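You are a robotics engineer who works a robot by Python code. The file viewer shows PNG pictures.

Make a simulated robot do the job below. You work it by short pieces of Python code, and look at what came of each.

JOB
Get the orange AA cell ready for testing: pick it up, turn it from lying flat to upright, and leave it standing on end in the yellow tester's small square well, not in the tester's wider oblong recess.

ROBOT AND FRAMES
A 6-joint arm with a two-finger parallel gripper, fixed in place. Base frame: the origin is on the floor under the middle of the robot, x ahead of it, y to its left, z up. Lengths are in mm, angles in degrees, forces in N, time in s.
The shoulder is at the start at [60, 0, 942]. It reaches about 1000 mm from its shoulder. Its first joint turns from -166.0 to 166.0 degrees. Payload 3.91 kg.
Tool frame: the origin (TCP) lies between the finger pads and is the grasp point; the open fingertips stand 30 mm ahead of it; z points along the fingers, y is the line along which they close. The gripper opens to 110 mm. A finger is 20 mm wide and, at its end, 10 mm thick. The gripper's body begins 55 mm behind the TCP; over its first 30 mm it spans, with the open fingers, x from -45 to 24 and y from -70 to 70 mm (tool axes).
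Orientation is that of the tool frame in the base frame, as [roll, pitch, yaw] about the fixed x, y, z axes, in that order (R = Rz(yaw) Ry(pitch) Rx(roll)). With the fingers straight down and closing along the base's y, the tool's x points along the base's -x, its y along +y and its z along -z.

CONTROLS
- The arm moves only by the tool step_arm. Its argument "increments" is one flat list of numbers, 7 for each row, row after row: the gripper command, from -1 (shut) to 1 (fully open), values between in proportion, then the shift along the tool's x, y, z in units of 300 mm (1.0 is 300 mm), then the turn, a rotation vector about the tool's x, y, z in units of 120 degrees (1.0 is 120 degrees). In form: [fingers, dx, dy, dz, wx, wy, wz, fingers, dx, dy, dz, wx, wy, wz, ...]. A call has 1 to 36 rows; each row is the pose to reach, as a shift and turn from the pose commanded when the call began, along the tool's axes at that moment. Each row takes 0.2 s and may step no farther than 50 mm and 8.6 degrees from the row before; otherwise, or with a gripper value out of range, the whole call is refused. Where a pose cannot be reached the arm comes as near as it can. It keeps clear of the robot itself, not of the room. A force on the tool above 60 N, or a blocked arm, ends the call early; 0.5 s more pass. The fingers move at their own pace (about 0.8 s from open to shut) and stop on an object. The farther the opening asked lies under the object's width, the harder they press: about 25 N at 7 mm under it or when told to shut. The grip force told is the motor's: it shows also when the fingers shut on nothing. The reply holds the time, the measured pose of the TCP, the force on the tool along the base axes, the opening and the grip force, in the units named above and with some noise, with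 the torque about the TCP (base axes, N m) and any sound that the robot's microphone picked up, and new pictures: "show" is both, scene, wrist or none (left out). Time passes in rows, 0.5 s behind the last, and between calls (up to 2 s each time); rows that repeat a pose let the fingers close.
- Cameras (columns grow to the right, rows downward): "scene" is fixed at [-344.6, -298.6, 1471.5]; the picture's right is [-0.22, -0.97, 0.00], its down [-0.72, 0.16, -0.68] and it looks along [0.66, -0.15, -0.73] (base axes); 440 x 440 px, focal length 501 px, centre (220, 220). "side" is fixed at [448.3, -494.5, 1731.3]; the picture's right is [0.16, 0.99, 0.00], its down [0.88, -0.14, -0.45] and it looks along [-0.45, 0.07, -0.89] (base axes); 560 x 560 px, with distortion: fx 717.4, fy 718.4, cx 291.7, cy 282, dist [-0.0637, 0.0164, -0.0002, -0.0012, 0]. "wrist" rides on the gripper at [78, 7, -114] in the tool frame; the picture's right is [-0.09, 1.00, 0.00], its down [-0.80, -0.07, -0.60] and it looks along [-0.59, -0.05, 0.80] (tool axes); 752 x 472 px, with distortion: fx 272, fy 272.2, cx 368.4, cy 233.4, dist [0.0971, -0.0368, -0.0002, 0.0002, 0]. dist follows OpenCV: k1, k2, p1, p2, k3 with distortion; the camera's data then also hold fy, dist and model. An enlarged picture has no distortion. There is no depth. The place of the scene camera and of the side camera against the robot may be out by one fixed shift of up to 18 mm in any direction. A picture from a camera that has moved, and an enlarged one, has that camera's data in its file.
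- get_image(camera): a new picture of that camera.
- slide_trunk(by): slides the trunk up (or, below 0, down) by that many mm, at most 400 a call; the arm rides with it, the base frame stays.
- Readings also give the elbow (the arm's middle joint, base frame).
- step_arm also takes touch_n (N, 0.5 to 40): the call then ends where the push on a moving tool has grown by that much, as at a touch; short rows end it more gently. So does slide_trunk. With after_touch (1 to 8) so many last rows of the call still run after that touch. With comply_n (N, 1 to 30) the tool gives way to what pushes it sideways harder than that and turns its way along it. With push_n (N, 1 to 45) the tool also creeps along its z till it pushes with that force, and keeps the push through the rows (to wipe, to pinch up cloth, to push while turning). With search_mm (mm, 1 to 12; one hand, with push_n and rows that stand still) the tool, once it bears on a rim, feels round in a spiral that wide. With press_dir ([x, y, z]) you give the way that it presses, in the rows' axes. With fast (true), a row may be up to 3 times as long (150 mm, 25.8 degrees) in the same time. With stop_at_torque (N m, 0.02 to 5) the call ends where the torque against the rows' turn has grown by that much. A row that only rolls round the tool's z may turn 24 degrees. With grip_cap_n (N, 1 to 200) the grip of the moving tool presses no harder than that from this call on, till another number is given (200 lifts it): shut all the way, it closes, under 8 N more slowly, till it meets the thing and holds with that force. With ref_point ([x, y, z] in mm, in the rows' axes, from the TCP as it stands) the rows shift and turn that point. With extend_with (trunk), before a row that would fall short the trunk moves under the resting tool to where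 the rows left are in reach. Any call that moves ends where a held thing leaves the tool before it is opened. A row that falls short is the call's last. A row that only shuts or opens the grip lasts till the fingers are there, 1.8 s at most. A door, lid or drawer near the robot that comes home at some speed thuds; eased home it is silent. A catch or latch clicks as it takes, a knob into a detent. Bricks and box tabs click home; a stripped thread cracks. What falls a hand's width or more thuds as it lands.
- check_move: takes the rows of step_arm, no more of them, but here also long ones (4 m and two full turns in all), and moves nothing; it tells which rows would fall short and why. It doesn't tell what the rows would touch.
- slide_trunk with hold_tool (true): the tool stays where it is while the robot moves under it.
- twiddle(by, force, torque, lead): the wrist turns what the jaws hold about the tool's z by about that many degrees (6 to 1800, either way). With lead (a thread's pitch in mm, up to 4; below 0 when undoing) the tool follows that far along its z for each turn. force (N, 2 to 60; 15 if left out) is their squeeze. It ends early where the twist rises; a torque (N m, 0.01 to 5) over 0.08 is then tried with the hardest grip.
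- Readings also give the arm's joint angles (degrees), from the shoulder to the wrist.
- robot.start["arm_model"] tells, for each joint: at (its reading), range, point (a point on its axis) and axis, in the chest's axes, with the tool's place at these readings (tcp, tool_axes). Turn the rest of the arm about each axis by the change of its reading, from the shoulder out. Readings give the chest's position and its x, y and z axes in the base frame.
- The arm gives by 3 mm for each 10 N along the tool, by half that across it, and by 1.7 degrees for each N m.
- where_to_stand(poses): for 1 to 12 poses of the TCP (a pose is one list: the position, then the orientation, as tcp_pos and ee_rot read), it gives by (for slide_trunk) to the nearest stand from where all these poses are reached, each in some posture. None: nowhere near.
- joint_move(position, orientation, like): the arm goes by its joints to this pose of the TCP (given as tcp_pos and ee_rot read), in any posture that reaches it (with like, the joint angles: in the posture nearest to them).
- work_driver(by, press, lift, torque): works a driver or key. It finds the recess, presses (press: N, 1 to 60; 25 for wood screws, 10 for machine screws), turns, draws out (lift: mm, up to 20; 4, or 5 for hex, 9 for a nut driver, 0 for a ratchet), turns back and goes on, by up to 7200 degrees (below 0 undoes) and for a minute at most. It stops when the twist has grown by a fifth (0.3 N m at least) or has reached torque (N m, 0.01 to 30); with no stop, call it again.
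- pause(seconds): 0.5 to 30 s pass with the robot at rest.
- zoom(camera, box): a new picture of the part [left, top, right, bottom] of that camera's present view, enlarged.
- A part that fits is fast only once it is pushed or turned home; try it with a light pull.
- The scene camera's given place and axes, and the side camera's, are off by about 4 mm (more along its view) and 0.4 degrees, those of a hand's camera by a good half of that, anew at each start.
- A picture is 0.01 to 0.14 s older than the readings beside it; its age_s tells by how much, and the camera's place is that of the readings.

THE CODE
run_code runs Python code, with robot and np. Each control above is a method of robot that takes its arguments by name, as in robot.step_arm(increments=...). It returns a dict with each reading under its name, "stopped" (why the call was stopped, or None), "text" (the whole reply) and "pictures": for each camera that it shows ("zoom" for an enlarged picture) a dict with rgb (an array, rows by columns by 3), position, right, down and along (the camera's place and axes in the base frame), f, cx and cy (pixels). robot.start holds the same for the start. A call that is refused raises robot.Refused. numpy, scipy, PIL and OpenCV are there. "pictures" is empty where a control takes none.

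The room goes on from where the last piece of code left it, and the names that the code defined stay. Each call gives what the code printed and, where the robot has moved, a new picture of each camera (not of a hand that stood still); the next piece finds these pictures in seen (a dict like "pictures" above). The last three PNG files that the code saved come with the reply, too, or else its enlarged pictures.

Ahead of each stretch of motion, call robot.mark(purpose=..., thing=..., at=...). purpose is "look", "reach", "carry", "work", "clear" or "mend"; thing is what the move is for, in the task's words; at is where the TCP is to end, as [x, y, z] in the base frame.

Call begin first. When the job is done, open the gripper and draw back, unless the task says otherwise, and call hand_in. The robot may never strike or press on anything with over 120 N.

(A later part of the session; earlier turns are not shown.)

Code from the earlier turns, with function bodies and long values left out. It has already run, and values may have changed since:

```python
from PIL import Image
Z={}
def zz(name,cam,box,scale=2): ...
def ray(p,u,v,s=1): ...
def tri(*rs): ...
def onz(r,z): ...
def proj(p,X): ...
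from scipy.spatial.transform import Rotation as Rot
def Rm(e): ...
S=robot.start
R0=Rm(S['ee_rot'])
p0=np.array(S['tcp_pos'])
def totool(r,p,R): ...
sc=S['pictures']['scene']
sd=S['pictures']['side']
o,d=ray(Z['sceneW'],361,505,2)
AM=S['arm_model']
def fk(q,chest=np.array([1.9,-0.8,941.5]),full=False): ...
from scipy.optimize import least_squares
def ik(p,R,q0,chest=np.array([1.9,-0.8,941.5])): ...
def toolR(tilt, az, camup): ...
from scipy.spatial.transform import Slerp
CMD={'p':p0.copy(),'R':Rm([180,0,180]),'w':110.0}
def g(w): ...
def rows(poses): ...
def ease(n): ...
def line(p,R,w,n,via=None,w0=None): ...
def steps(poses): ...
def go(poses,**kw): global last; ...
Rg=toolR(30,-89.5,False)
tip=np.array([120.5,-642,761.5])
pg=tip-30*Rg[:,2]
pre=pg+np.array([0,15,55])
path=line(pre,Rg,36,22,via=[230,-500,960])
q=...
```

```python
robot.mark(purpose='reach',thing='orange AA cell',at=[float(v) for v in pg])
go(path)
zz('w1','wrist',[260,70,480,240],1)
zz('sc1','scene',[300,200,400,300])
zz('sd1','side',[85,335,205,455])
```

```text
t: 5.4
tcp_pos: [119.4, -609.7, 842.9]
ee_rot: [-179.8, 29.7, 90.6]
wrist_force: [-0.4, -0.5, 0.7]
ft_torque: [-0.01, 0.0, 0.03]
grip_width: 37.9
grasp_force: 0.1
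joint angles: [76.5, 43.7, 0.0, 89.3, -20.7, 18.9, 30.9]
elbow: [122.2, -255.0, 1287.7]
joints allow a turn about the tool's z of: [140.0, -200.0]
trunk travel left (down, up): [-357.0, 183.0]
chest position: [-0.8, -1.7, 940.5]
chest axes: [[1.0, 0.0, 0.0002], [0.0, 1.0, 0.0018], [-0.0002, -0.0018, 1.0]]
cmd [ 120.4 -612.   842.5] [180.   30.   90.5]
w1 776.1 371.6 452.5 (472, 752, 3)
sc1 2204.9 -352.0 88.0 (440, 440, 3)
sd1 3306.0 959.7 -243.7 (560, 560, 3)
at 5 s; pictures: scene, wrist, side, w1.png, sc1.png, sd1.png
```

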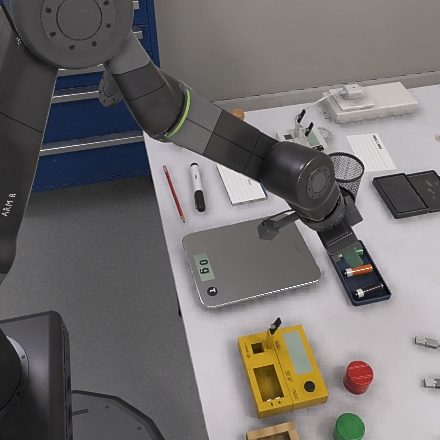

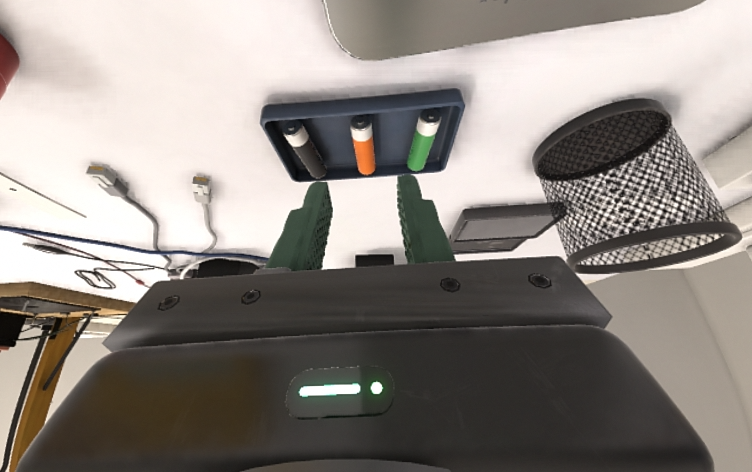

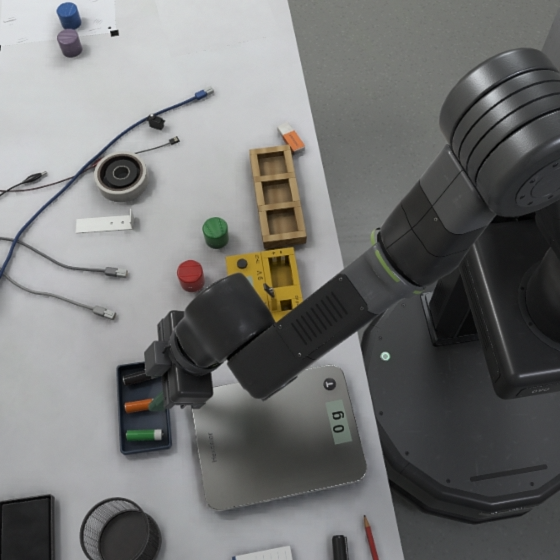

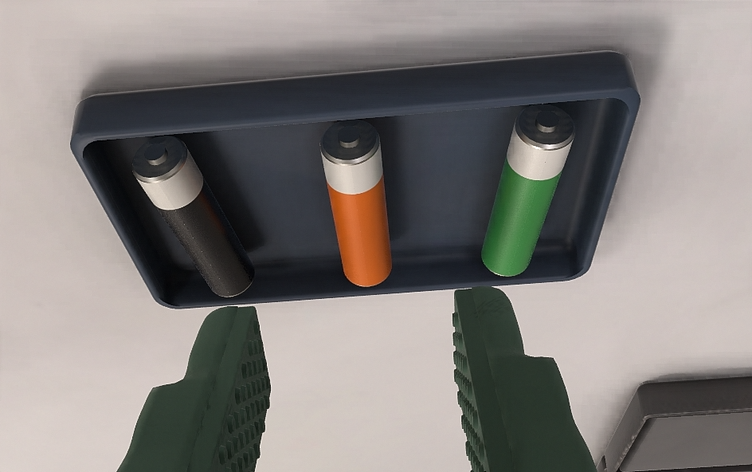

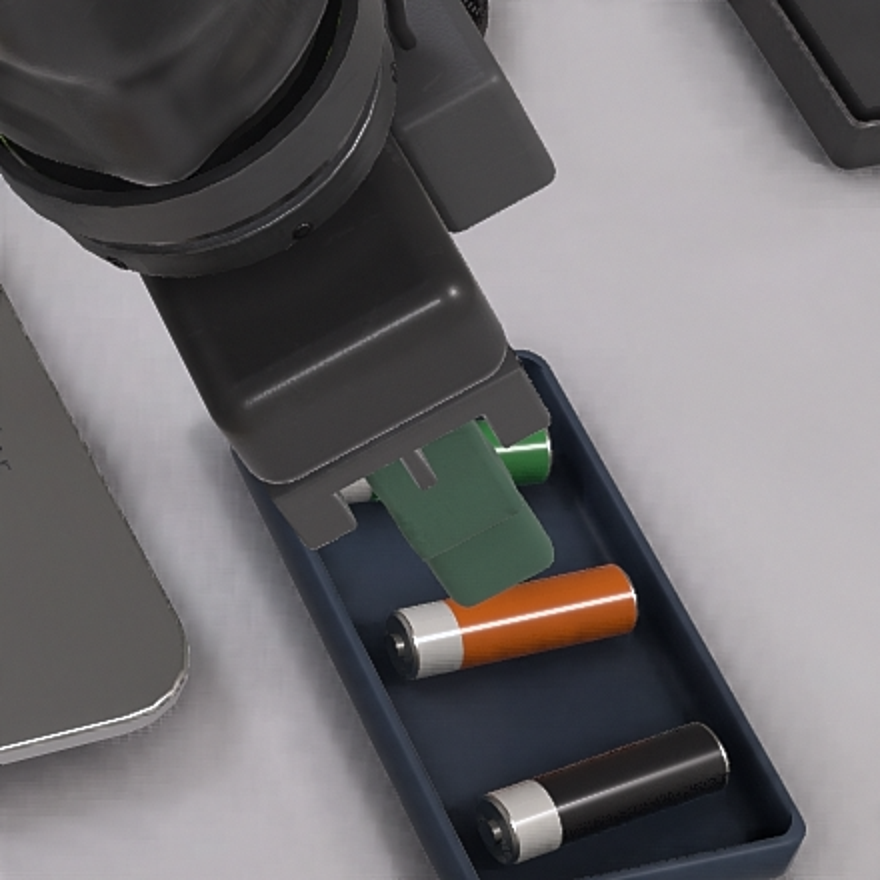

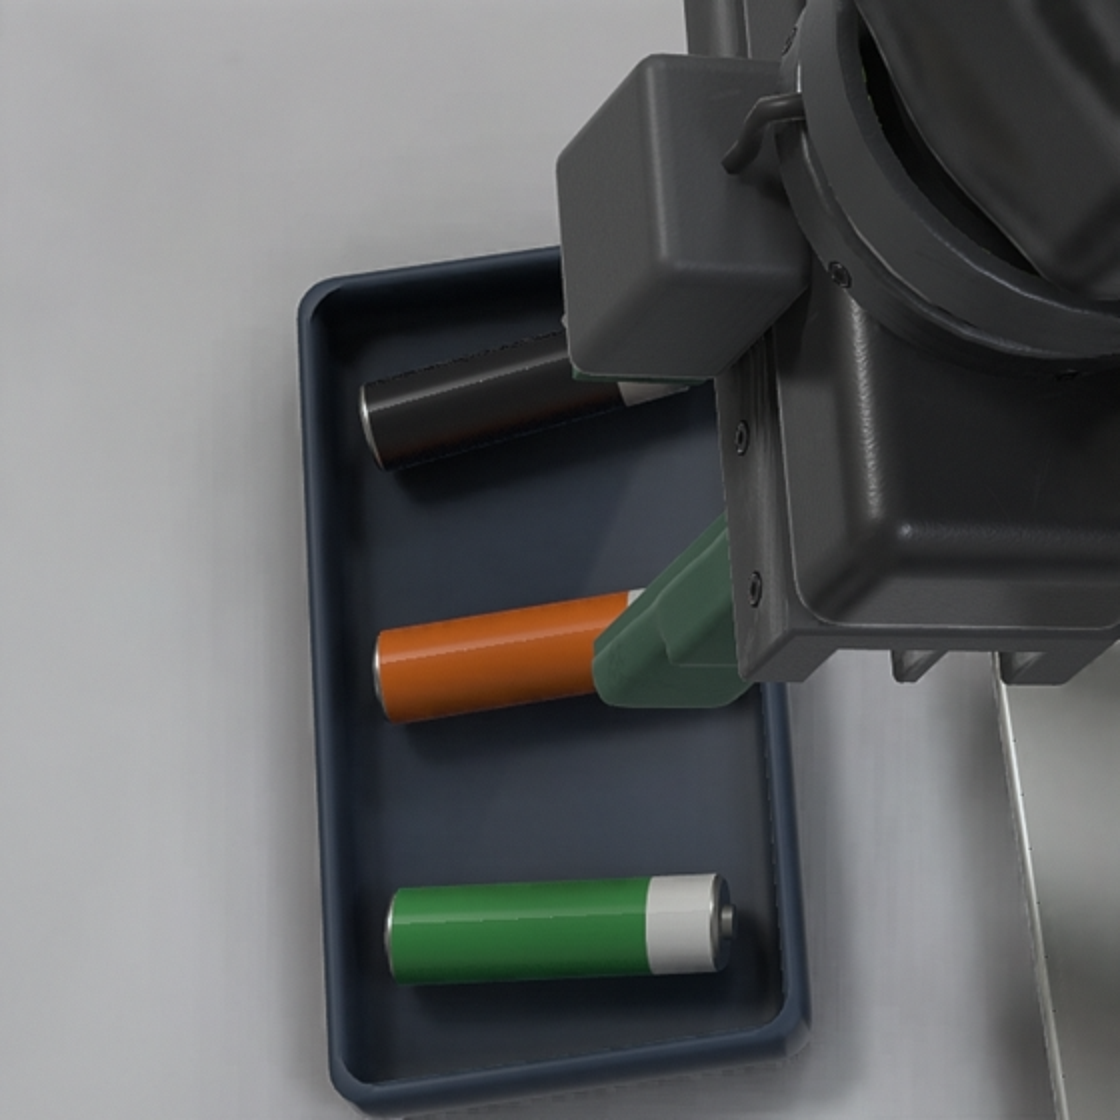

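```python
np.set_printoptions(precision=2,suppress=True)
p1=np.array(last['tcp_pos']);R1=Rm(last['ee_rot'])
for nm,p,R in [('wristL',p0,R0),('wristR',p0,R0),('w1',p1,R1)]:
    c=Z[nm];print(nm,R.T@(c['position']-p),(R.T@c['right']).round(4).tolist(),(R.T@c['along']).round(4).tolist())
dy=(110.2-37.9)/2
for nm,a,b,s in [('wristL',(481,90),(253,307),1),('wristR',(232,68),(456,291),-1)]:
    o,d=totool(ray(Z[nm],*a),p0,R0);r2=totool(ray(Z['w1'],*b),p1,R1)
    print(nm,*tri((o+np.array([0,s*dy,0]),d),(o,r2[1])))
for k,(a,b,c) in {'orange nub':((293,450),(371,264),(349,134)),'green nub':((177,218),(382,441),(548,118)),'black nub':((420,698),(358,94),(155,152))}.items():
    ra,rb,rc=ray(Z['sceneC'],*a,2),ray(Z['sideC'],*b,1),ray(Z['w1'],*c)
    print(k,*tri(ra,rb,rc),onz(rc,762),onz(rc,760))
from PIL import ImageDraw
def overlay(name,pts,s,out=None):
    im=Image.open(name+'.png').convert('RGB');d=ImageDraw.Draw(im)
    for X in pts:
        u,v=(proj(Z[name],X)+.5)*s-.5;d.ellipse([u-2,v-2,u+2,v+2],fill='red')
    im.save((out or name)+'_o.png')
fp=[p1+R1@np.array([x,sy*y,30]) for x in(-10,10) for y in (19,29) for sy in(-1,1)]
overlay('sc1',fp,2);overlay('sd1',fp,2);overlay('w1',fp,1)
```

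```text
wristL [  78.89    9.6  -112.11] [-0.0884, 0.9961, 0.0005] [-0.5948, -0.0532, 0.802]
wristR [  78.89    9.6  -112.11] [-0.0884, 0.9961, 0.0005] [-0.5948, -0.0532, 0.802]
w1 [  79.52    6.92 -112.96] [-0.0882, 0.996, -0.0012] [-0.5935, -0.0516, 0.8032]
wristL [ 12.19 -19.87  29.52] [0.13 0.13]
wristR [11.32 20.68 31.24] [0.06 0.06]
orange nub [ 118.98 -627.78  758.74] [4.62 0.77 5.07] [ 116.99 -618.45  762.  ] [ 116.87 -620.36  760.  ]
green nub [ 165.67 -628.46  757.94] [4.13 1.45 4.41] [ 162.6  -618.66  762.  ] [ 163.13 -620.58  760.  ]
black nub [  72.61 -627.35  760.15] [4.76 1.19 5.7 ] [  71.36 -618.95  762.  ] [  70.59 -620.88  760.  ]
at 5 s; pictures: sc1_o.png, sd1_o.png, w1_o.png
```

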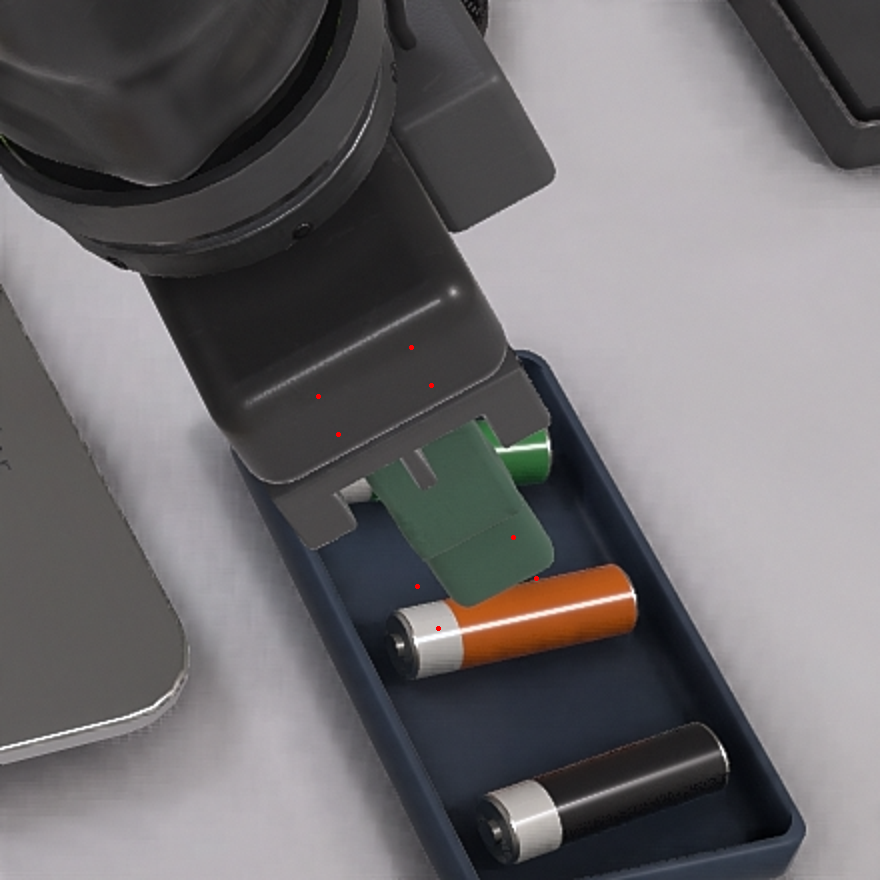

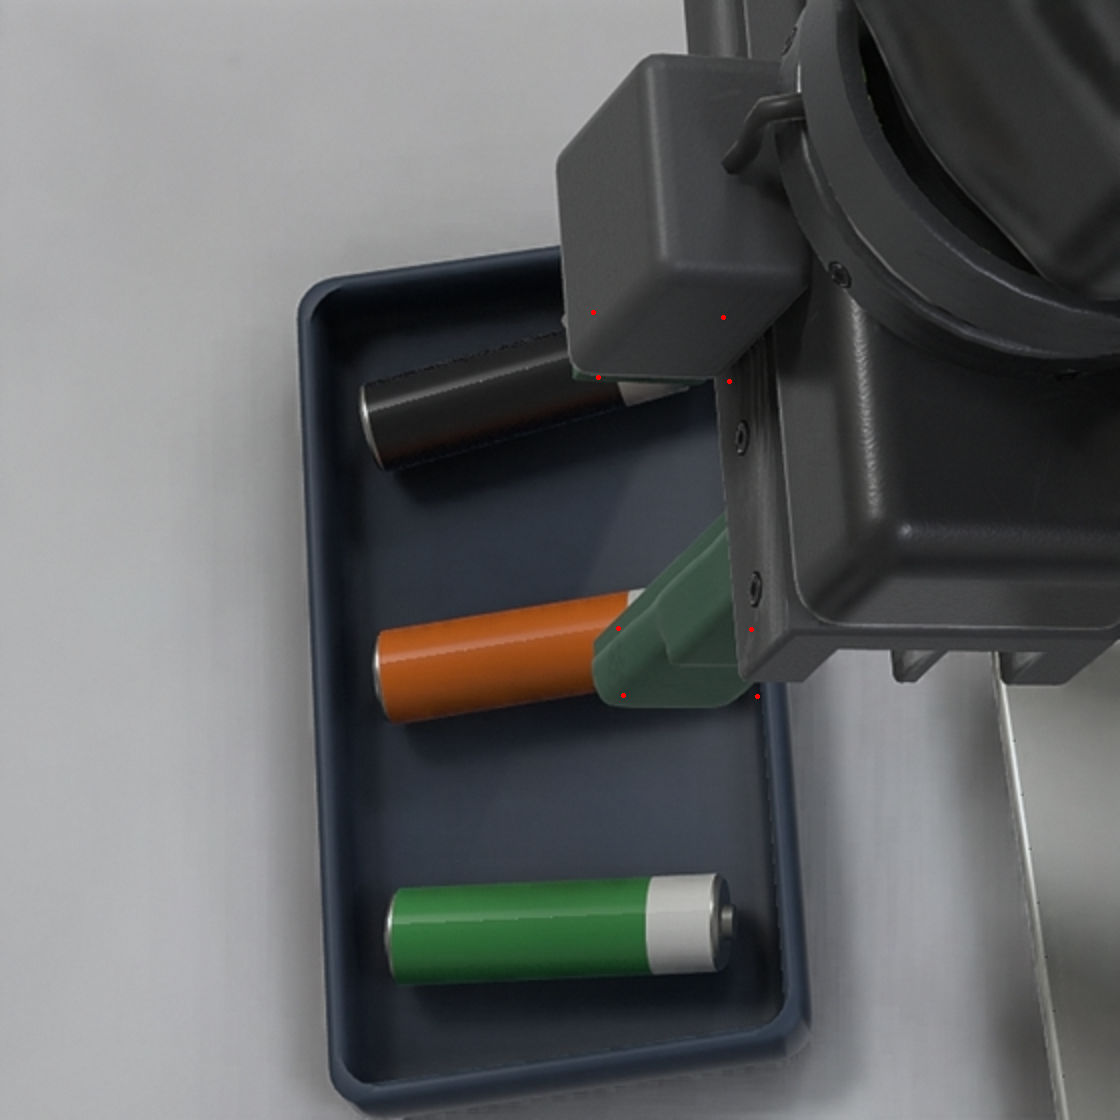

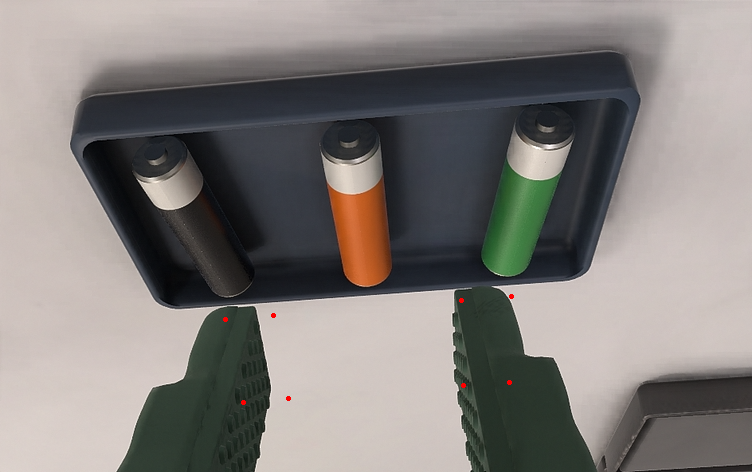

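```python
CAMp=np.array([76.6,9.2,-112.5])
CAMR=np.mean([np.c_[R.T@Z[n]['right'],R.T@Z[n]['down'],R.T@Z[n]['along']] for n,R in [('wristL',R0),('w1',R1)]],axis=0)
def tcam(c):
    c=dict(c);c['position']=CAMp;c['right'],c['down'],c['along']=CAMR.T;return c
def wray(c,u,v,p,R,s=1):
    o,d=ray(tcam(c),u,v,s);return p+R@o,R@d
a=onz(wray(Z['w1'],349,134,p1,R1),761.2);b=onz(wray(Z['w1'],367,265,p1,R1),761.2)
print(a,b,np.degrees(np.arctan2(*(b-a)[1::-1])))
pg=CMD['p']+np.array([-0.3,-13.6,-56.2])
robot.mark(purpose='reach',thing='orange AA cell',at=[float(v) for v in pg])
go(line(pg,Rg,36,10),touch_n=3)
zz('w2','wrist',[260,110,480,280],1)
zz('sc2','scene',[315,225,395,305])
zz('sd2','side',[95,355,195,455])
```

```text
[ 118.99 -623.19  761.2 ] [ 119.58 -672.65  761.2 ] -89.31717158984272
t: 8.4
tcp_pos: [117.8, -622.5, 788.0]
ee_rot: [-179.9, 29.7, 90.6]
wrist_force: [-0.1, 0.7, -0.3]
ft_torque: [0.01, -0.02, -0.01]
grip_width: 37.9
grasp_force: 0.1
joint angles: [77.4, 50.6, 0.0, 89.3, -29.8, 12.3, 39.6]
elbow: [122.4, -292.8, 1251.4]
joints allow a turn about the tool's z of: [130.0, -210.0]
trunk travel left (down, up): [-357.0, 183.0]
chest position: [-0.9, -1.9, 940.5]
chest axes: [[1.0, 0.0, 0.0002], [0.0, 1.0, 0.002], [-0.0002, -0.002, 1.0]]
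cmd [ 120.07 -625.6   786.28] [180.   30.   90.5]
w2 765.9 371.5 340.8 (472, 752, 3)
sc2 2756.1 -522.5 -27.5 (440, 440, 3)
sd2 3965.6 1095.2 -403.1 (560, 560, 3)
at 8 s; pictures: scene, wrist, side, w2.png, sc2.png, sd2.png
```

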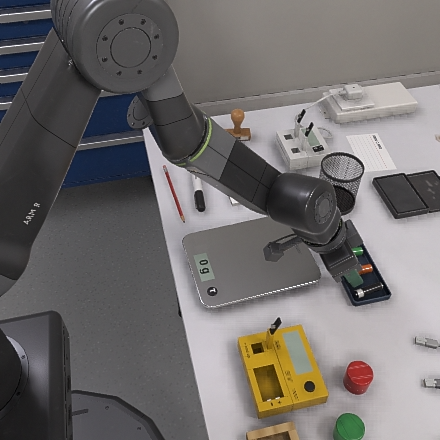

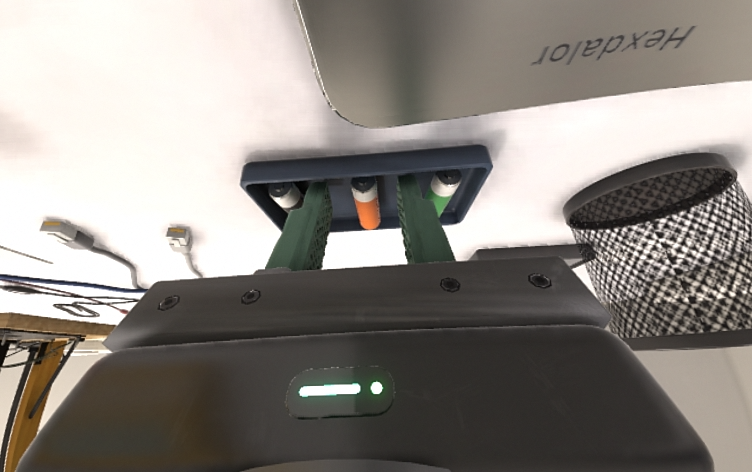

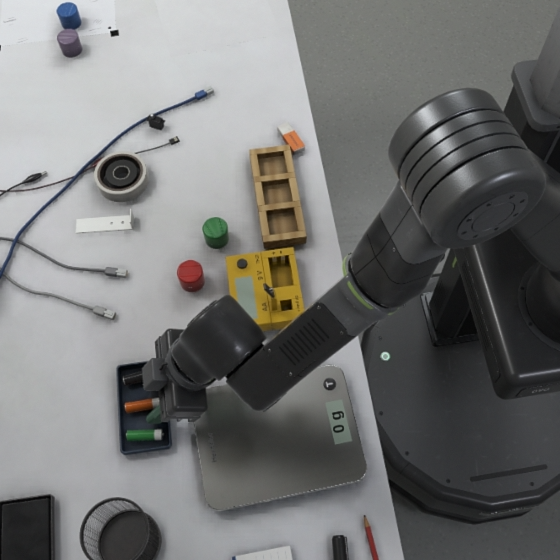

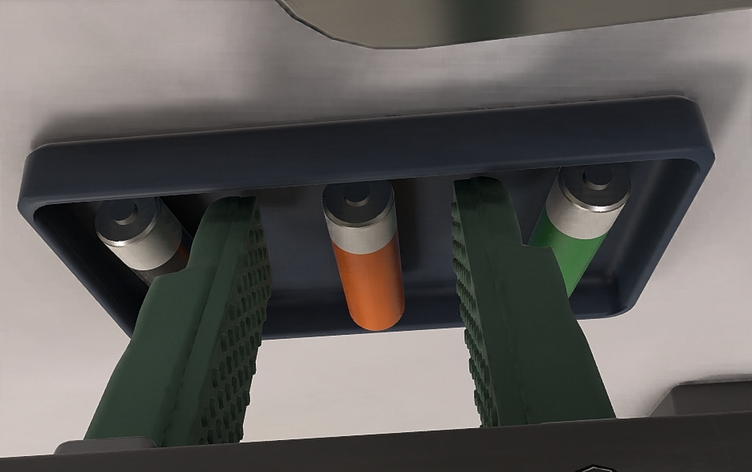

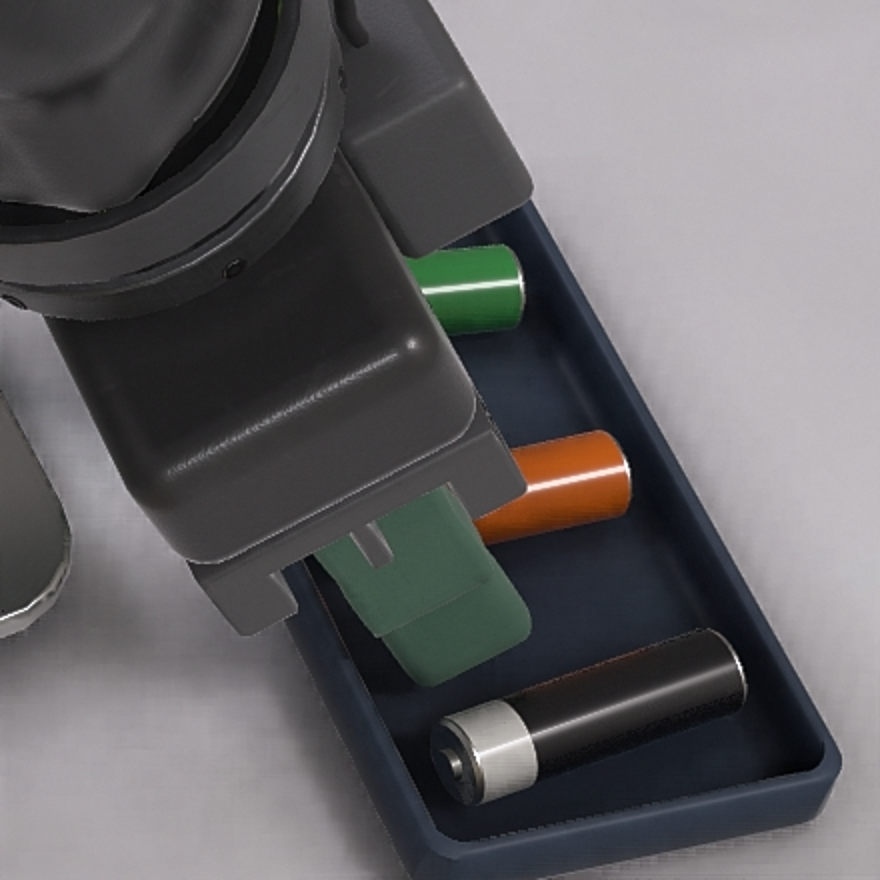

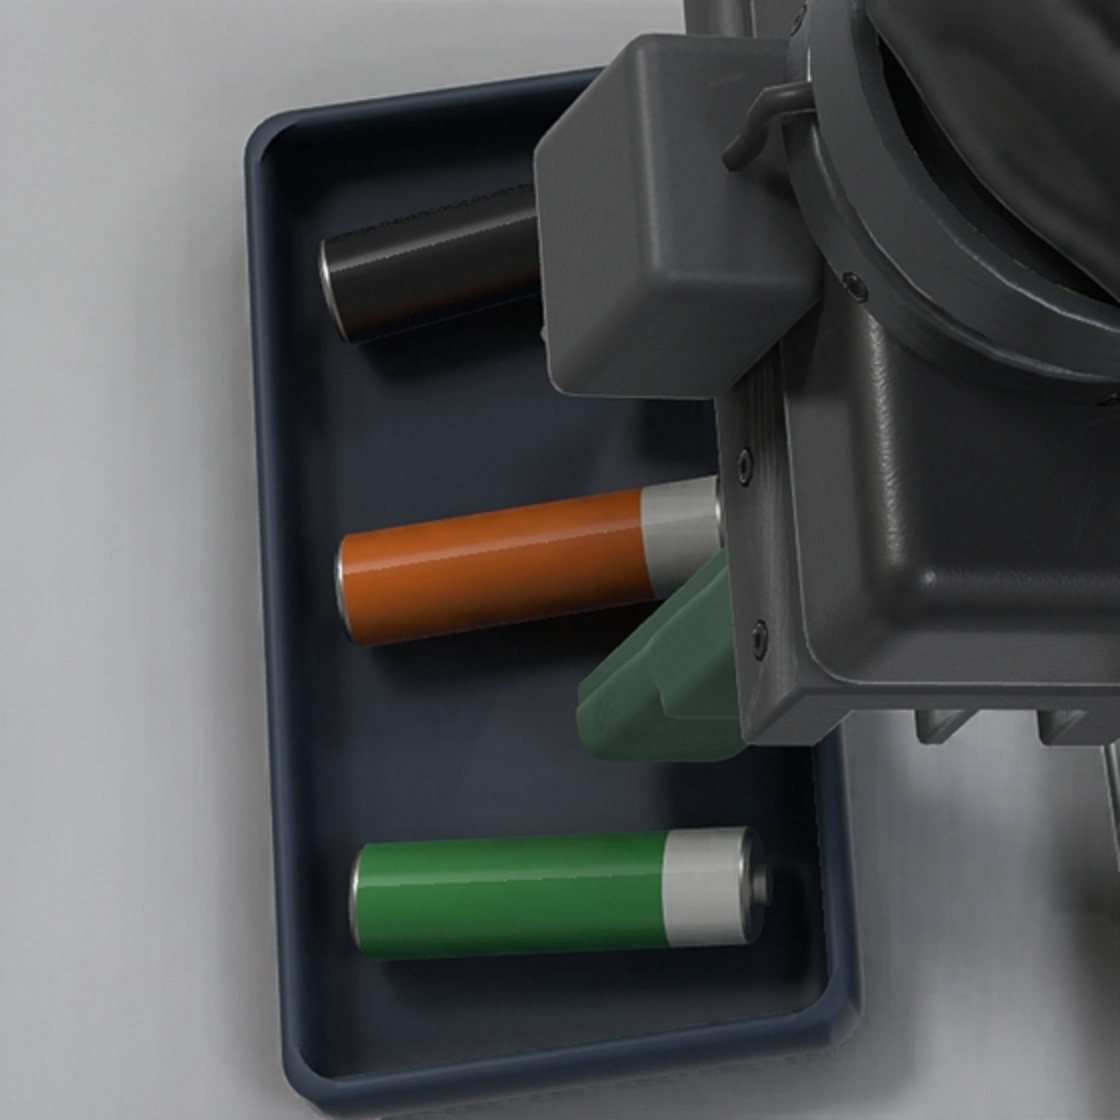

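```python
p2=p1+np.array([-0.4,-13.4,-56.0])
for k,(a,b) in {'orange':((349,134),(357,193)),'green':((548,118),(598,175)),'black':((155,152),(120,211))}.items():
    X,e=tri(wray(Z['w1'],*a,p1,R1),wray(Z['w2'],*b,p2,R1));print(k,X,e,'tool',R1.T@(X-p2))
print('low corner',p2+R1@np.array([10,0,30]),'other',p2+R1@np.array([-10,0,30]))
```

```text
orange [ 119.43 -621.86  762.6 ] [0.35 0.35] tool [13.11  0.51 20.5 ]
green [ 165.01 -622.37  762.23] [0.06 0.06] tool [12.44 46.09 21.14]
black [  72.98 -623.79  761.27] [0.28 0.28] tool [ 12.52 -45.95  22.52]
low corner [ 118.96 -629.28  755.89] other [ 119.14 -646.65  765.8 ]
at 8 s; pictures: none, as the robot has not moved
```

```python
go([(CMD['p'],CMD['R'],0)])
zz('w3','wrist',[300,150,430,250],1)
zz('sd3','side',[95,355,195,455])
```

```text
t: 9.2
tcp_pos: [117.8, -622.5, 788.3]
ee_rot: [-179.9, 29.7, 90.6]
wrist_force: [0.4, -0.4, -0.6]
mean force: [-0.17, -0.18, -0.06]
ft_torque: [0.02, -0.04, 0.03]
grip_width: 12.6
grasp_force: 25.4
joint angles: [77.4, 50.6, 0.0, 89.2, -29.2, 12.5, 39.1]
elbow: [128.5, -295.1, 1252.8]
joints allow a turn about the tool's z of: [130.0, -210.0]
trunk travel left (down, up): [-357.0, 183.0]
chest position: [-0.8, -1.9, 940.5]
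chest axes: [[1.0, 0.0, 0.0001], [0.0, 1.0, 0.0021], [-0.0001, -0.0021, 1.0]]
cmd [ 120.07 -625.6   786.28] [180.   30.   90.5]
w3 1292.3 392.0 392.5 (472, 752, 3)
sd3 3965.6 1095.2 -403.1 (560, 560, 3)
at 9 s; pictures: scene, wrist, side, w3.png, sd3.png
```

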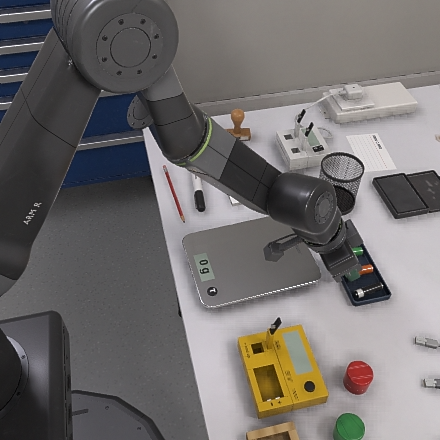

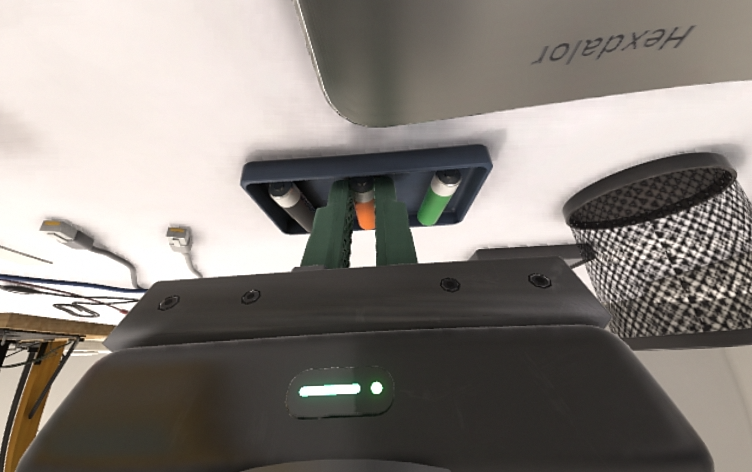

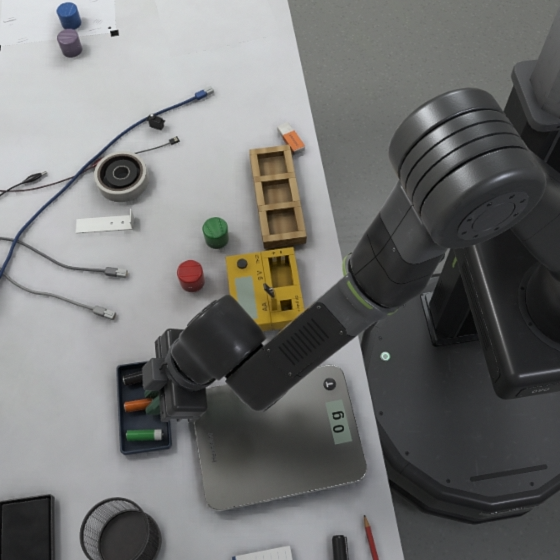

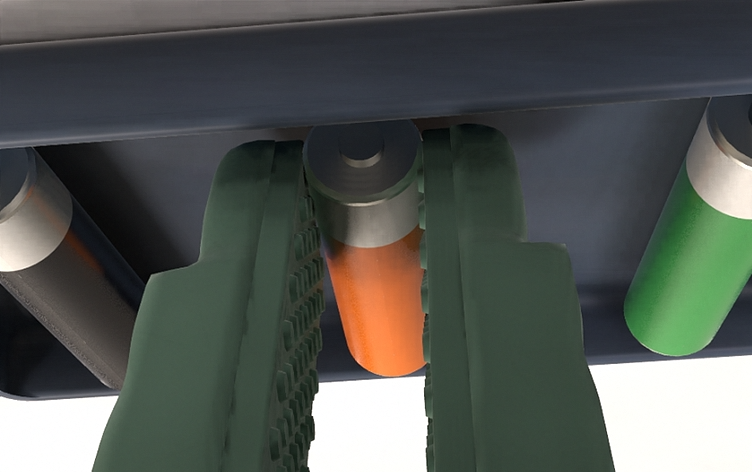

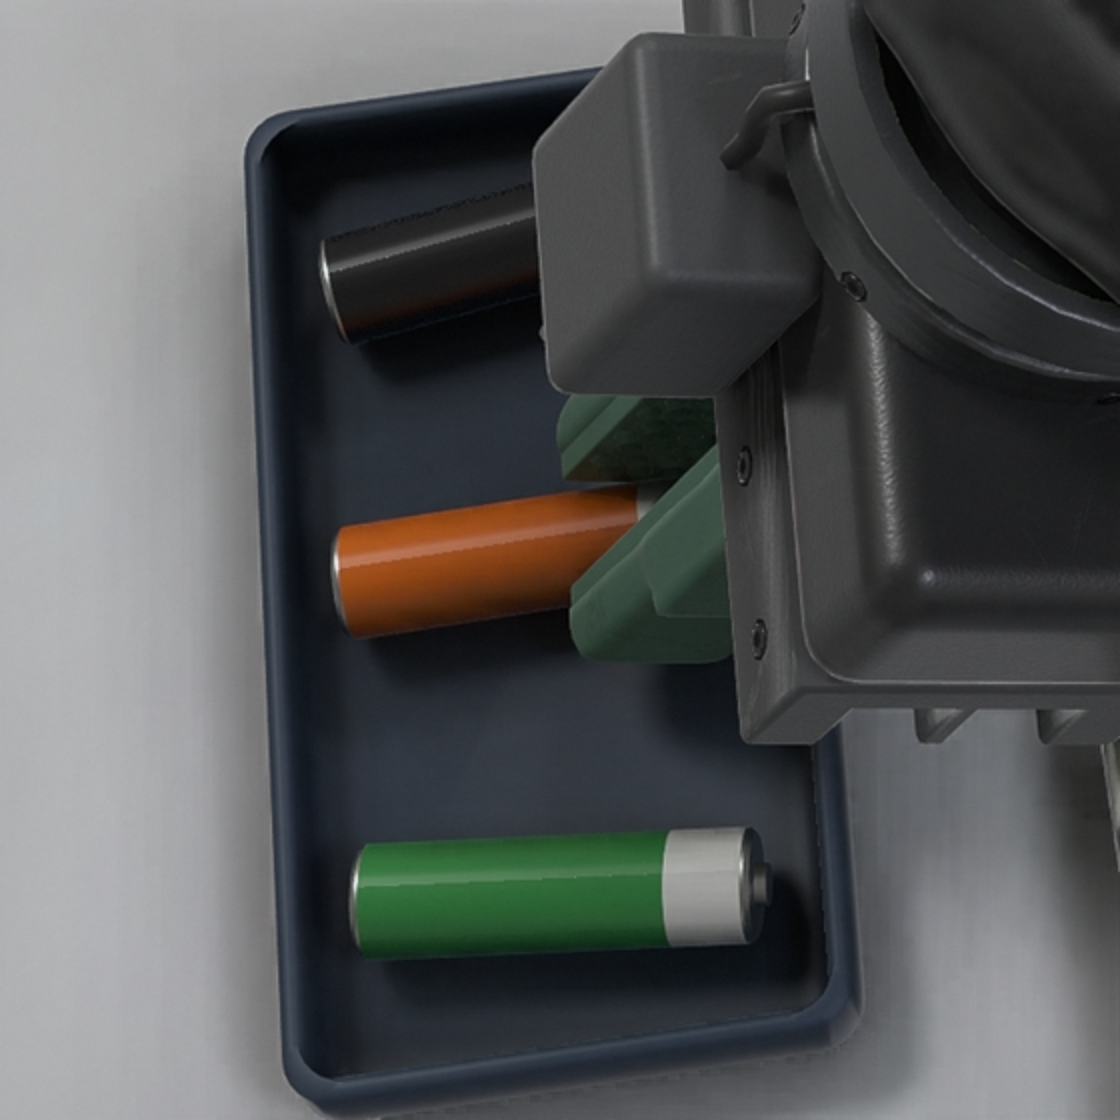

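```python
th=np.radians(29.8);U=np.array([-np.cos(th),0,np.sin(th)]);NUB=np.array([12.5,0,21.2]);BOT=NUB+50.3*U
Rp=toolR(60.2,-106,True)
WELL=np.array([5.3,-430,779.0])
hover=WELL+np.array([0,0,18])-Rp@BOT
q0,_=ik(CMD['p'],CMD['R'],last['joint angles']);q1,c=ik(hover,Rp,[78,44,0,126,-148,52,-5]);print(q0,q1,c,hover)
N=34
def trap(t,a=0.25):
    t=np.clip(t,0,1);v=1/(1-a)
    return np.where(t<a,v*t*t/(2*a),np.where(t>1-a,1-v*(1-t)**2/(2*a),v*(t-a/2)))
P0=CMD['p'];P1=P0+np.array([0,0,130]);P3=hover;P2=P3+np.array([25,30,85])
path=[]
for i in range(1,N+1):
    t=i/N;s=float(trap(t,0.15));r=float(trap((t-0.08)/0.82,0.2))
    p=(1-s)**3*P0+3*s*(1-s)**2*P1+3*s*s*(1-s)*P2+s**3*P3
    path.append((p,fk(q0+(q1-q0)*r)[1] if 0<r<1 else (CMD['R'] if r==0 else Rp),0))
print(steps(path))
def box(x,y,z,n=7): return np.array([[a,b,c] for a in np.linspace(*x,n) for b in np.linspace(*y,n) for c in np.linspace(*z,n)])
cellpts=np.array([NUB+l*U+7.25*(np.cos(a)*np.array([0,1,0])+np.sin(a)*np.cross(U,[0,1,0])) for l in np.linspace(0,50.3,8) for a in np.linspace(0,6.28,12)])
hand=np.vstack([box((-10,10),(-20,20),(-55,30),9),box((-45,24),(-70,70),(-120,-55),11),box((60,100),(-10,25),(-135,-100)),cellpts])
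obs={'lever':((-2,12),(-462,-444),(779,850)),'tester':((-85,31),(-512,-405),(750,782)),'scale':((105,280),(-580,-358),(750,770)),'cup':((250,345),(-725,-630),(750,852)),'tray':((55,187),(-683,-612),(750,765))}
def dist(Pn,b):
    lo=np.array([v[0] for v in b]);hi=np.array([v[1] for v in b]);return np.linalg.norm(np.maximum(0,np.maximum(lo-Pn,Pn-hi)),axis=1).min()
q=q0
for p,R,w in path:
    q,c=ik(p,R,q);W=p+hand@R.T
    print((p+R@BOT).round(),q.round(),{k:int(dist(W,b)) for k,b in obs.items()})
print(robot.check_move(increments=rows(path))['text'])
```

```text
[ 77.44  51.28   0.    88.43 -29.27  12.45  39.14] [ 106.01   37.81    0.    134.   -179.96   51.98   -0.1 ] 2.0410593220849404e-24 [  12.08 -406.34  846.99]
(np.float64(13.455070005665336), np.float64(8.133363271151277))
[ 121. -676.  763.] [ 77.  51.   0.  88. -29.  13.  39.] {'lever': 96, 'tester': 79, 'scale': 38, 'cup': 59, 'tray': 0}
[ 120. -676.  767.] [ 77.  51.   0.  88. -28.  13.  38.] {'lever': 97, 'tester': 81, 'scale': 40, 'cup': 60, 'tray': 0}
[ 120. -675.  773.] [ 77.  50.   0.  88. -26.  14.  36.] {'lever': 97, 'tester': 85, 'scale': 42, 'cup': 61, 'tray': 1}
[ 120. -673.  782.] [ 77.  49.   0.  88. -25.  16.  34.] {'lever': 97, 'tester': 91, 'scale': 43, 'cup': 62, 'tray': 9}
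[ 119. -670.  792.] [ 77.  48.   0.  88. -26.  18.  32.] {'lever': 94, 'tester': 100, 'scale': 42, 'cup': 64, 'tray': 19}
[ 119. -665.  802.] [ 76.  46.   0.  88. -27.  21.  30.] {'lever': 91, 'tester': 111, 'scale': 43, 'cup': 67, 'tray': 29}
[ 117. -658.  811.] [ 76.  45.   0.  89. -30.  24.  28.] {'lever': 89, 'tester': 120, 'scale': 46, 'cup': 69, 'tray': 38}
[ 116. -650.  819.] [ 75.  44.   0.  89. -33.  27.  25.] {'lever': 89, 'tester': 119, 'scale': 47, 'cup': 72, 'tray': 46}
[ 113. -640.  825.] [ 74.  43.   0.  90. -37.  31.  22.] {'lever': 94, 'tester': 113, 'scale': 51, 'cup': 77, 'tray': 53}
[ 111. -629.  831.] [ 73.  42.   0.  91. -40.  34.  18.] {'lever': 101, 'tester': 107, 'scale': 57, 'cup': 87, 'tray': 58}
[ 107. -617.  836.] [ 73.  41.   0.  93. -44.  36.  15.] {'lever': 110, 'tester': 102, 'scale': 64, 'cup': 100, 'tray': 63}
[ 103. -605.  840.] [ 72.  40.   0.  95. -48.  39.  11.] {'lever': 116, 'tester': 97, 'scale': 67, 'cup': 116, 'tray': 68}
[  99. -592.  843.] [ 71.  39.   0.  97. -52.  40.   8.] {'lever': 108, 'tester': 91, 'scale': 67, 'cup': 133, 'tray': 75}
[  94. -578.  846.] [ 71.  38.   0.  99. -57.  42.   6.] {'lever': 96, 'tester': 87, 'scale': 71, 'cup': 148, 'tray': 83}
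[  89. -564.  848.] [ 71.  37.   0. 102. -61.  43.   3.] {'lever': 82, 'tester': 86, 'scale': 74, 'cup': 159, 'tray': 92}
[  83. -550.  850.] [ 70.  36.   0. 105. -67.  44.   1.] {'lever': 69, 'tester': 86, 'scale': 78, 'cup': 166, 'tray': 101}
[  77. -536.  851.] [ 70.  35.   0. 109. -72.  44.  -1.] {'lever': 57, 'tester': 79, 'scale': 81, 'cup': 169, 'tray': 111}
[  71. -522.  852.] [ 71.  34.   0. 112. -78.  44.  -3.] {'lever': 47, 'tester': 74, 'scale': 85, 'cup': 171, 'tray': 121}
[  65. -509.  851.] [ 71.  33.   0. 116. -85.  44.  -4.] {'lever': 39, 'tester': 71, 'scale': 88, 'cup': 177, 'tray': 130}
[  58. -496.  851.] [ 73.  32.   0. 119. -92.  44.  -5.] {'lever': 34, 'tester': 68, 'scale': 91, 'cup': 185, 'tray': 139}
[  52. -484.  850.] [  74.   31.    0.  123. -100.   44.   -5.] {'lever': 29, 'tester': 66, 'scale': 93, 'cup': 196, 'tray': 148}
[  46. -472.  848.] [  77.   30.    0.  126. -109.   44.   -5.] {'lever': 24, 'tester': 63, 'scale': 95, 'cup': 209, 'tray': 157}
[  40. -462.  845.] [  80.   30.    0.  128. -119.   44.   -5.] {'lever': 19, 'tester': 61, 'scale': 96, 'cup': 225, 'tray': 164}
[  34. -453.  842.] [  84.   30.    0.  131. -130.   44.   -4.] {'lever': 13, 'tester': 58, 'scale': 97, 'cup': 241, 'tray': 171}
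[  29. -445.  838.] [  88.   30.    0.  133. -142.   44.   -3.] {'lever': 8, 'tester': 55, 'scale': 97, 'cup': 258, 'tray': 177}
[  24. -439.  834.] [  93.   30.    0.  134. -153.   44.   -3.] {'lever': 5, 'tester': 51, 'scale': 97, 'cup': 271, 'tray': 182}
[  20. -434.  829.] [  97.   30.    0.  134. -163.   45.   -2.] {'lever': 5, 'tester': 46, 'scale': 97, 'cup': 280, 'tray': 185}
[  16. -430.  823.] [ 101.   32.    0.  135. -170.   46.   -1.] {'lever': 7, 'tester': 40, 'scale': 93, 'cup': 286, 'tray': 188}
[  13. -428.  816.] [ 103.   33.    0.  135. -176.   48.   -1.] {'lever': 8, 'tester': 34, 'scale': 85, 'cup': 290, 'tray': 188}
[  10. -427.  810.] [ 105.   35.    0.  134. -179.   49.   -0.] {'lever': 9, 'tester': 27, 'scale': 78, 'cup': 292, 'tray': 188}
[   8. -428.  805.] [ 106.   36.    0.  134. -179.   50.   -0.] {'lever': 7, 'tester': 22, 'scale': 72, 'cup': 292, 'tray': 187}
[   6. -429.  800.] [ 106.   37.    0.  134. -180.   51.   -0.] {'lever': 6, 'tester': 18, 'scale': 68, 'cup': 291, 'tray': 185}
[   6. -430.  798.] [ 106.   38.    0.  134. -180.   52.   -0.] {'lever': 5, 'tester': 15, 'scale': 66, 'cup': 291, 'tray': 184}
[   5. -430.  797.] [ 106.   38.    0.  134. -180.   52.   -0.] {'lever': 5, 'tester': 15, 'scale': 65, 'cup': 291, 'tray': 184}
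would fall short: row 28, 29, 30, 31, 32, 33, 34 (row 28: joint 4 at its end (1 is at the shoulder); short by 6.0 mm and 3.0 degrees; another posture of the arm reaches the last pose; with extend_with the robot looks for a place from which the rows are in reach)
at 9 s; pictures: scene, wrist, side
```

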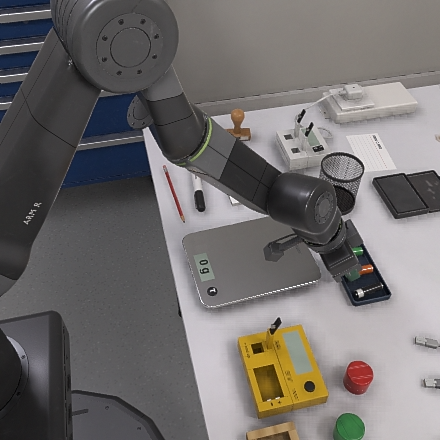

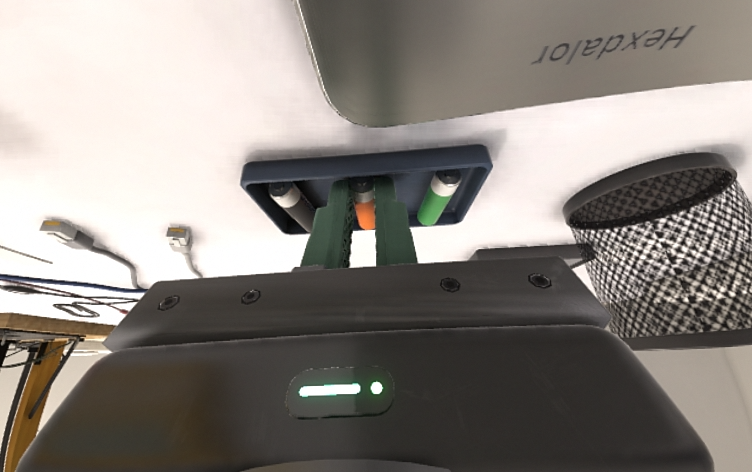

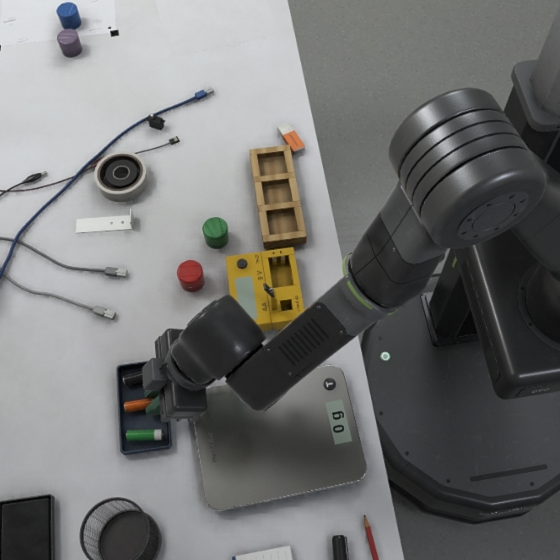

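```python
def smin(q):
    J=[];p,R=fk(q)
    for i in [0,1,3,4,5,6]:
        qq=q.copy();qq[i]+=0.01;pp,RR=fk(qq);J.append(np.r_[(pp-p)/300,Rot.from_matrix(RR@R.T).as_rotvec()]/np.radians(.01))
    return np.linalg.svd(np.array(J))[1][-1]*np.sign(np.linalg.det(J))
print(smin(q0))
for az in (-110,-114,-118,-122,-126,-130):
    R=toolR(60.2,az,True)
    for d in ([0,0,18],[0,0,-18],np.array([0,0,10])-60*R[:,2]):
        q,c=ik(WELL+d-R@BOT,R,[95,40,0,132,-155,50,-5]);print(az,q.round(),round(smin(q),3))
```

```text
0.08395861179588618
-110 [ 102.   38.    0.  135. -172.   53.   -1.] 0.306
-110 [ 102.   47.    0.  134. -172.   61.    0.] 0.339
-110 [ 100.   32.    0.  143. -169.   55.   -1.] 0.257
-114 [  98.   38.    0.  135. -163.   54.   -2.] 0.303
-114 [  99.   47.    0.  135. -165.   62.    0.] 0.331
-114 [  94.   32.    0.  143. -159.   56.   -2.] 0.253
-118 [  94.   39.    0.  135. -155.   54.   -3.] 0.298
-118 [  95.   47.    0.  134. -157.   61.    1.] 0.325
-118 [  88.   33.    0.  142. -148.   56.   -3.] 0.251
-122 [  91.   39.    0.  135. -146.   55.   -4.] 0.294
-122 [  91.   47.    0.  134. -149.   61.    0.] 0.32
-122 [  82.   33.    0.  141. -137.   56.   -5.] 0.252
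-126 [  87.   39.    0.  134. -138.   55.   -5.] 0.292
-126 [  87.   47.    0.  133. -141.   60.    0.] 0.316
-126 [  77.   34.    0.  140. -127.   56.   -6.] 0.257
-130 [  83.   39.    0.  133. -130.   55.   -7.] 0.292
-130 [  84.   47.    0.  132. -134.   60.   -1.] 0.314
-130 [  72.   34.    0.  138. -118.   56.   -8.] 0.265
at 9 s; pictures: none, as the robot has not moved
```

```python
Rp=toolR(60.2,-119,True)
hover=WELL+np.array([0,1,15])-Rp@BOT
q1,c=ik(hover,Rp,[94,39,0,135,-155,54,-3])
N=32
P0=CMD['p'];P1=P0+np.array([0,0,125]);P3=hover;P2=P3+np.array([75,45,60])
path=[]
for i in range(1,N+1):
    t=i/N;s=float(trap(t,0.15));r=float(trap((t-0.08)/0.82,0.2))
    p=(1-s)**3*P0+3*s*(1-s)**2*P1+3*s*s*(1-s)*P2+s**3*P3
    path.append((p,fk(q0+(q1-q0)*r)[1] if 0<r<1 else (CMD['R'] if r==0 else Rp),0))
print(steps(path))
q=q0
for p,R,w in path:
    q,c=ik(p,R,q);W=p+hand@R.T
    print((p+R@BOT).round(),q.round(),round(smin(q),2),{k:int(dist(W,b)) for k,b in obs.items()})
print(robot.check_move(increments=rows(path+[(hover-np.array([0,1,36]),Rp,0)]))['text'])
```

```text
(np.float64(13.9461293675436), np.float64(8.111081459334764))
[ 121. -676.  763.] [ 77.  51.   0.  88. -29.  13.  39.] 0.09 {'lever': 96, 'tester': 80, 'scale': 38, 'cup': 59, 'tray': 0}
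[ 120. -675.  767.] [ 77.  51.   0.  88. -28.  13.  38.] 0.09 {'lever': 97, 'tester': 82, 'scale': 40, 'cup': 60, 'tray': 0}
[ 120. -675.  774.] [ 77.  50.   0.  88. -26.  14.  36.] 0.1 {'lever': 97, 'tester': 85, 'scale': 43, 'cup': 61, 'tray': 1}
[ 120. -673.  783.] [ 77.  49.   0.  88. -25.  16.  34.] 0.12 {'lever': 97, 'tester': 92, 'scale': 42, 'cup': 62, 'tray': 10}
[ 121. -668.  793.] [ 77.  47.   0.  88. -25.  19.  31.] 0.14 {'lever': 94, 'tester': 101, 'scale': 41, 'cup': 63, 'tray': 20}
[ 121. -662.  802.] [ 76.  46.   0.  88. -26.  22.  29.] 0.17 {'lever': 92, 'tester': 113, 'scale': 41, 'cup': 65, 'tray': 30}
[ 121. -653.  810.] [ 75.  45.   0.  88. -29.  26.  26.] 0.19 {'lever': 91, 'tester': 122, 'scale': 43, 'cup': 66, 'tray': 38}
[ 120. -643.  816.] [ 74.  44.   0.  89. -31.  30.  22.] 0.22 {'lever': 94, 'tester': 116, 'scale': 44, 'cup': 69, 'tray': 44}
[ 119. -632.  822.] [ 73.  43.   0.  89. -34.  34.  18.] 0.25 {'lever': 100, 'tester': 110, 'scale': 48, 'cup': 76, 'tray': 49}
[ 118. -619.  826.] [ 72.  42.   0.  90. -38.  37.  15.] 0.27 {'lever': 108, 'tester': 104, 'scale': 54, 'cup': 88, 'tray': 54}
[ 116. -605.  830.] [ 71.  41.   0.  92. -41.  40.  11.] 0.28 {'lever': 118, 'tester': 99, 'scale': 57, 'cup': 103, 'tray': 58}
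[ 113. -591.  832.] [ 70.  40.   0.  94. -45.  42.   8.] 0.3 {'lever': 116, 'tester': 95, 'scale': 56, 'cup': 119, 'tray': 65}
[ 110. -576.  835.] [ 69.  39.   0.  96. -48.  44.   5.] 0.31 {'lever': 104, 'tester': 90, 'scale': 58, 'cup': 133, 'tray': 74}
[ 107. -560.  836.] [ 68.  38.   0.  99. -52.  45.   2.] 0.31 {'lever': 92, 'tester': 87, 'scale': 60, 'cup': 144, 'tray': 84}
[ 103. -545.  837.] [ 67.  37.   0. 102. -57.  47.  -0.] 0.31 {'lever': 81, 'tester': 86, 'scale': 61, 'cup': 150, 'tray': 95}
[  98. -529.  837.] [ 67.  37.   0. 105. -61.  47.  -3.] 0.31 {'lever': 69, 'tester': 81, 'scale': 63, 'cup': 152, 'tray': 106}
[  93. -514.  837.] [ 66.  36.   0. 109. -66.  48.  -4.] 0.31 {'lever': 59, 'tester': 75, 'scale': 64, 'cup': 154, 'tray': 117}
[  87. -500.  837.] [ 66.  35.   0. 112. -71.  48.  -6.] 0.31 {'lever': 50, 'tester': 71, 'scale': 65, 'cup': 159, 'tray': 128}
[  81. -486.  835.] [ 66.  34.   0. 116. -77.  49.  -7.] 0.3 {'lever': 44, 'tester': 66, 'scale': 67, 'cup': 167, 'tray': 139}
[  75. -473.  834.] [ 67.  34.   0. 119. -84.  49.  -8.] 0.29 {'lever': 38, 'tester': 61, 'scale': 68, 'cup': 178, 'tray': 149}
[  68. -461.  832.] [ 68.  33.   0. 123. -91.  49.  -8.] 0.28 {'lever': 33, 'tester': 56, 'scale': 69, 'cup': 192, 'tray': 158}
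[  62. -451.  829.] [  70.   33.    0.  126. -100.   49.   -8.] 0.28 {'lever': 30, 'tester': 51, 'scale': 70, 'cup': 207, 'tray': 167}
[  55. -442.  826.] [  72.   33.    0.  129. -109.   49.   -7.] 0.27 {'lever': 27, 'tester': 46, 'scale': 72, 'cup': 223, 'tray': 174}
[  47. -435.  823.] [  76.   33.    0.  132. -119.   50.   -7.] 0.27 {'lever': 26, 'tester': 41, 'scale': 73, 'cup': 240, 'tray': 179}
[  40. -429.  819.] [  79.   34.    0.  134. -128.   51.   -6.] 0.27 {'lever': 23, 'tester': 36, 'scale': 76, 'cup': 252, 'tray': 184}
[  33. -426.  815.] [  83.   35.    0.  135. -137.   52.   -5.] 0.27 {'lever': 20, 'tester': 32, 'scale': 78, 'cup': 260, 'tray': 187}
[  26. -424.  810.] [  87.   36.    0.  136. -143.   53.   -5.] 0.28 {'lever': 17, 'tester': 27, 'scale': 78, 'cup': 266, 'tray': 188}
[  19. -424.  804.] [  90.   37.    0.  136. -148.   54.   -4.] 0.29 {'lever': 13, 'tester': 22, 'scale': 72, 'cup': 269, 'tray': 188}
[  13. -425.  800.] [  92.   38.    0.  136. -151.   55.   -4.] 0.29 {'lever': 10, 'tester': 18, 'scale': 68, 'cup': 271, 'tray': 187}
[   9. -427.  797.] [  93.   39.    0.  135. -152.   55.   -3.] 0.3 {'lever': 6, 'tester': 14, 'scale': 64, 'cup': 271, 'tray': 186}
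[   6. -428.  795.] [  93.   39.    0.  135. -153.   55.   -3.] 0.3 {'lever': 4, 'tester': 12, 'scale': 62, 'cup': 271, 'tray': 185}
[   5. -429.  794.] [  94.   39.    0.  135. -153.   55.   -3.] 0.3 {'lever': 3, 'tester': 12, 'scale': 62, 'cup': 271, 'tray': 184}
every row is in reach
at 9 s; pictures: scene, wrist, side
```

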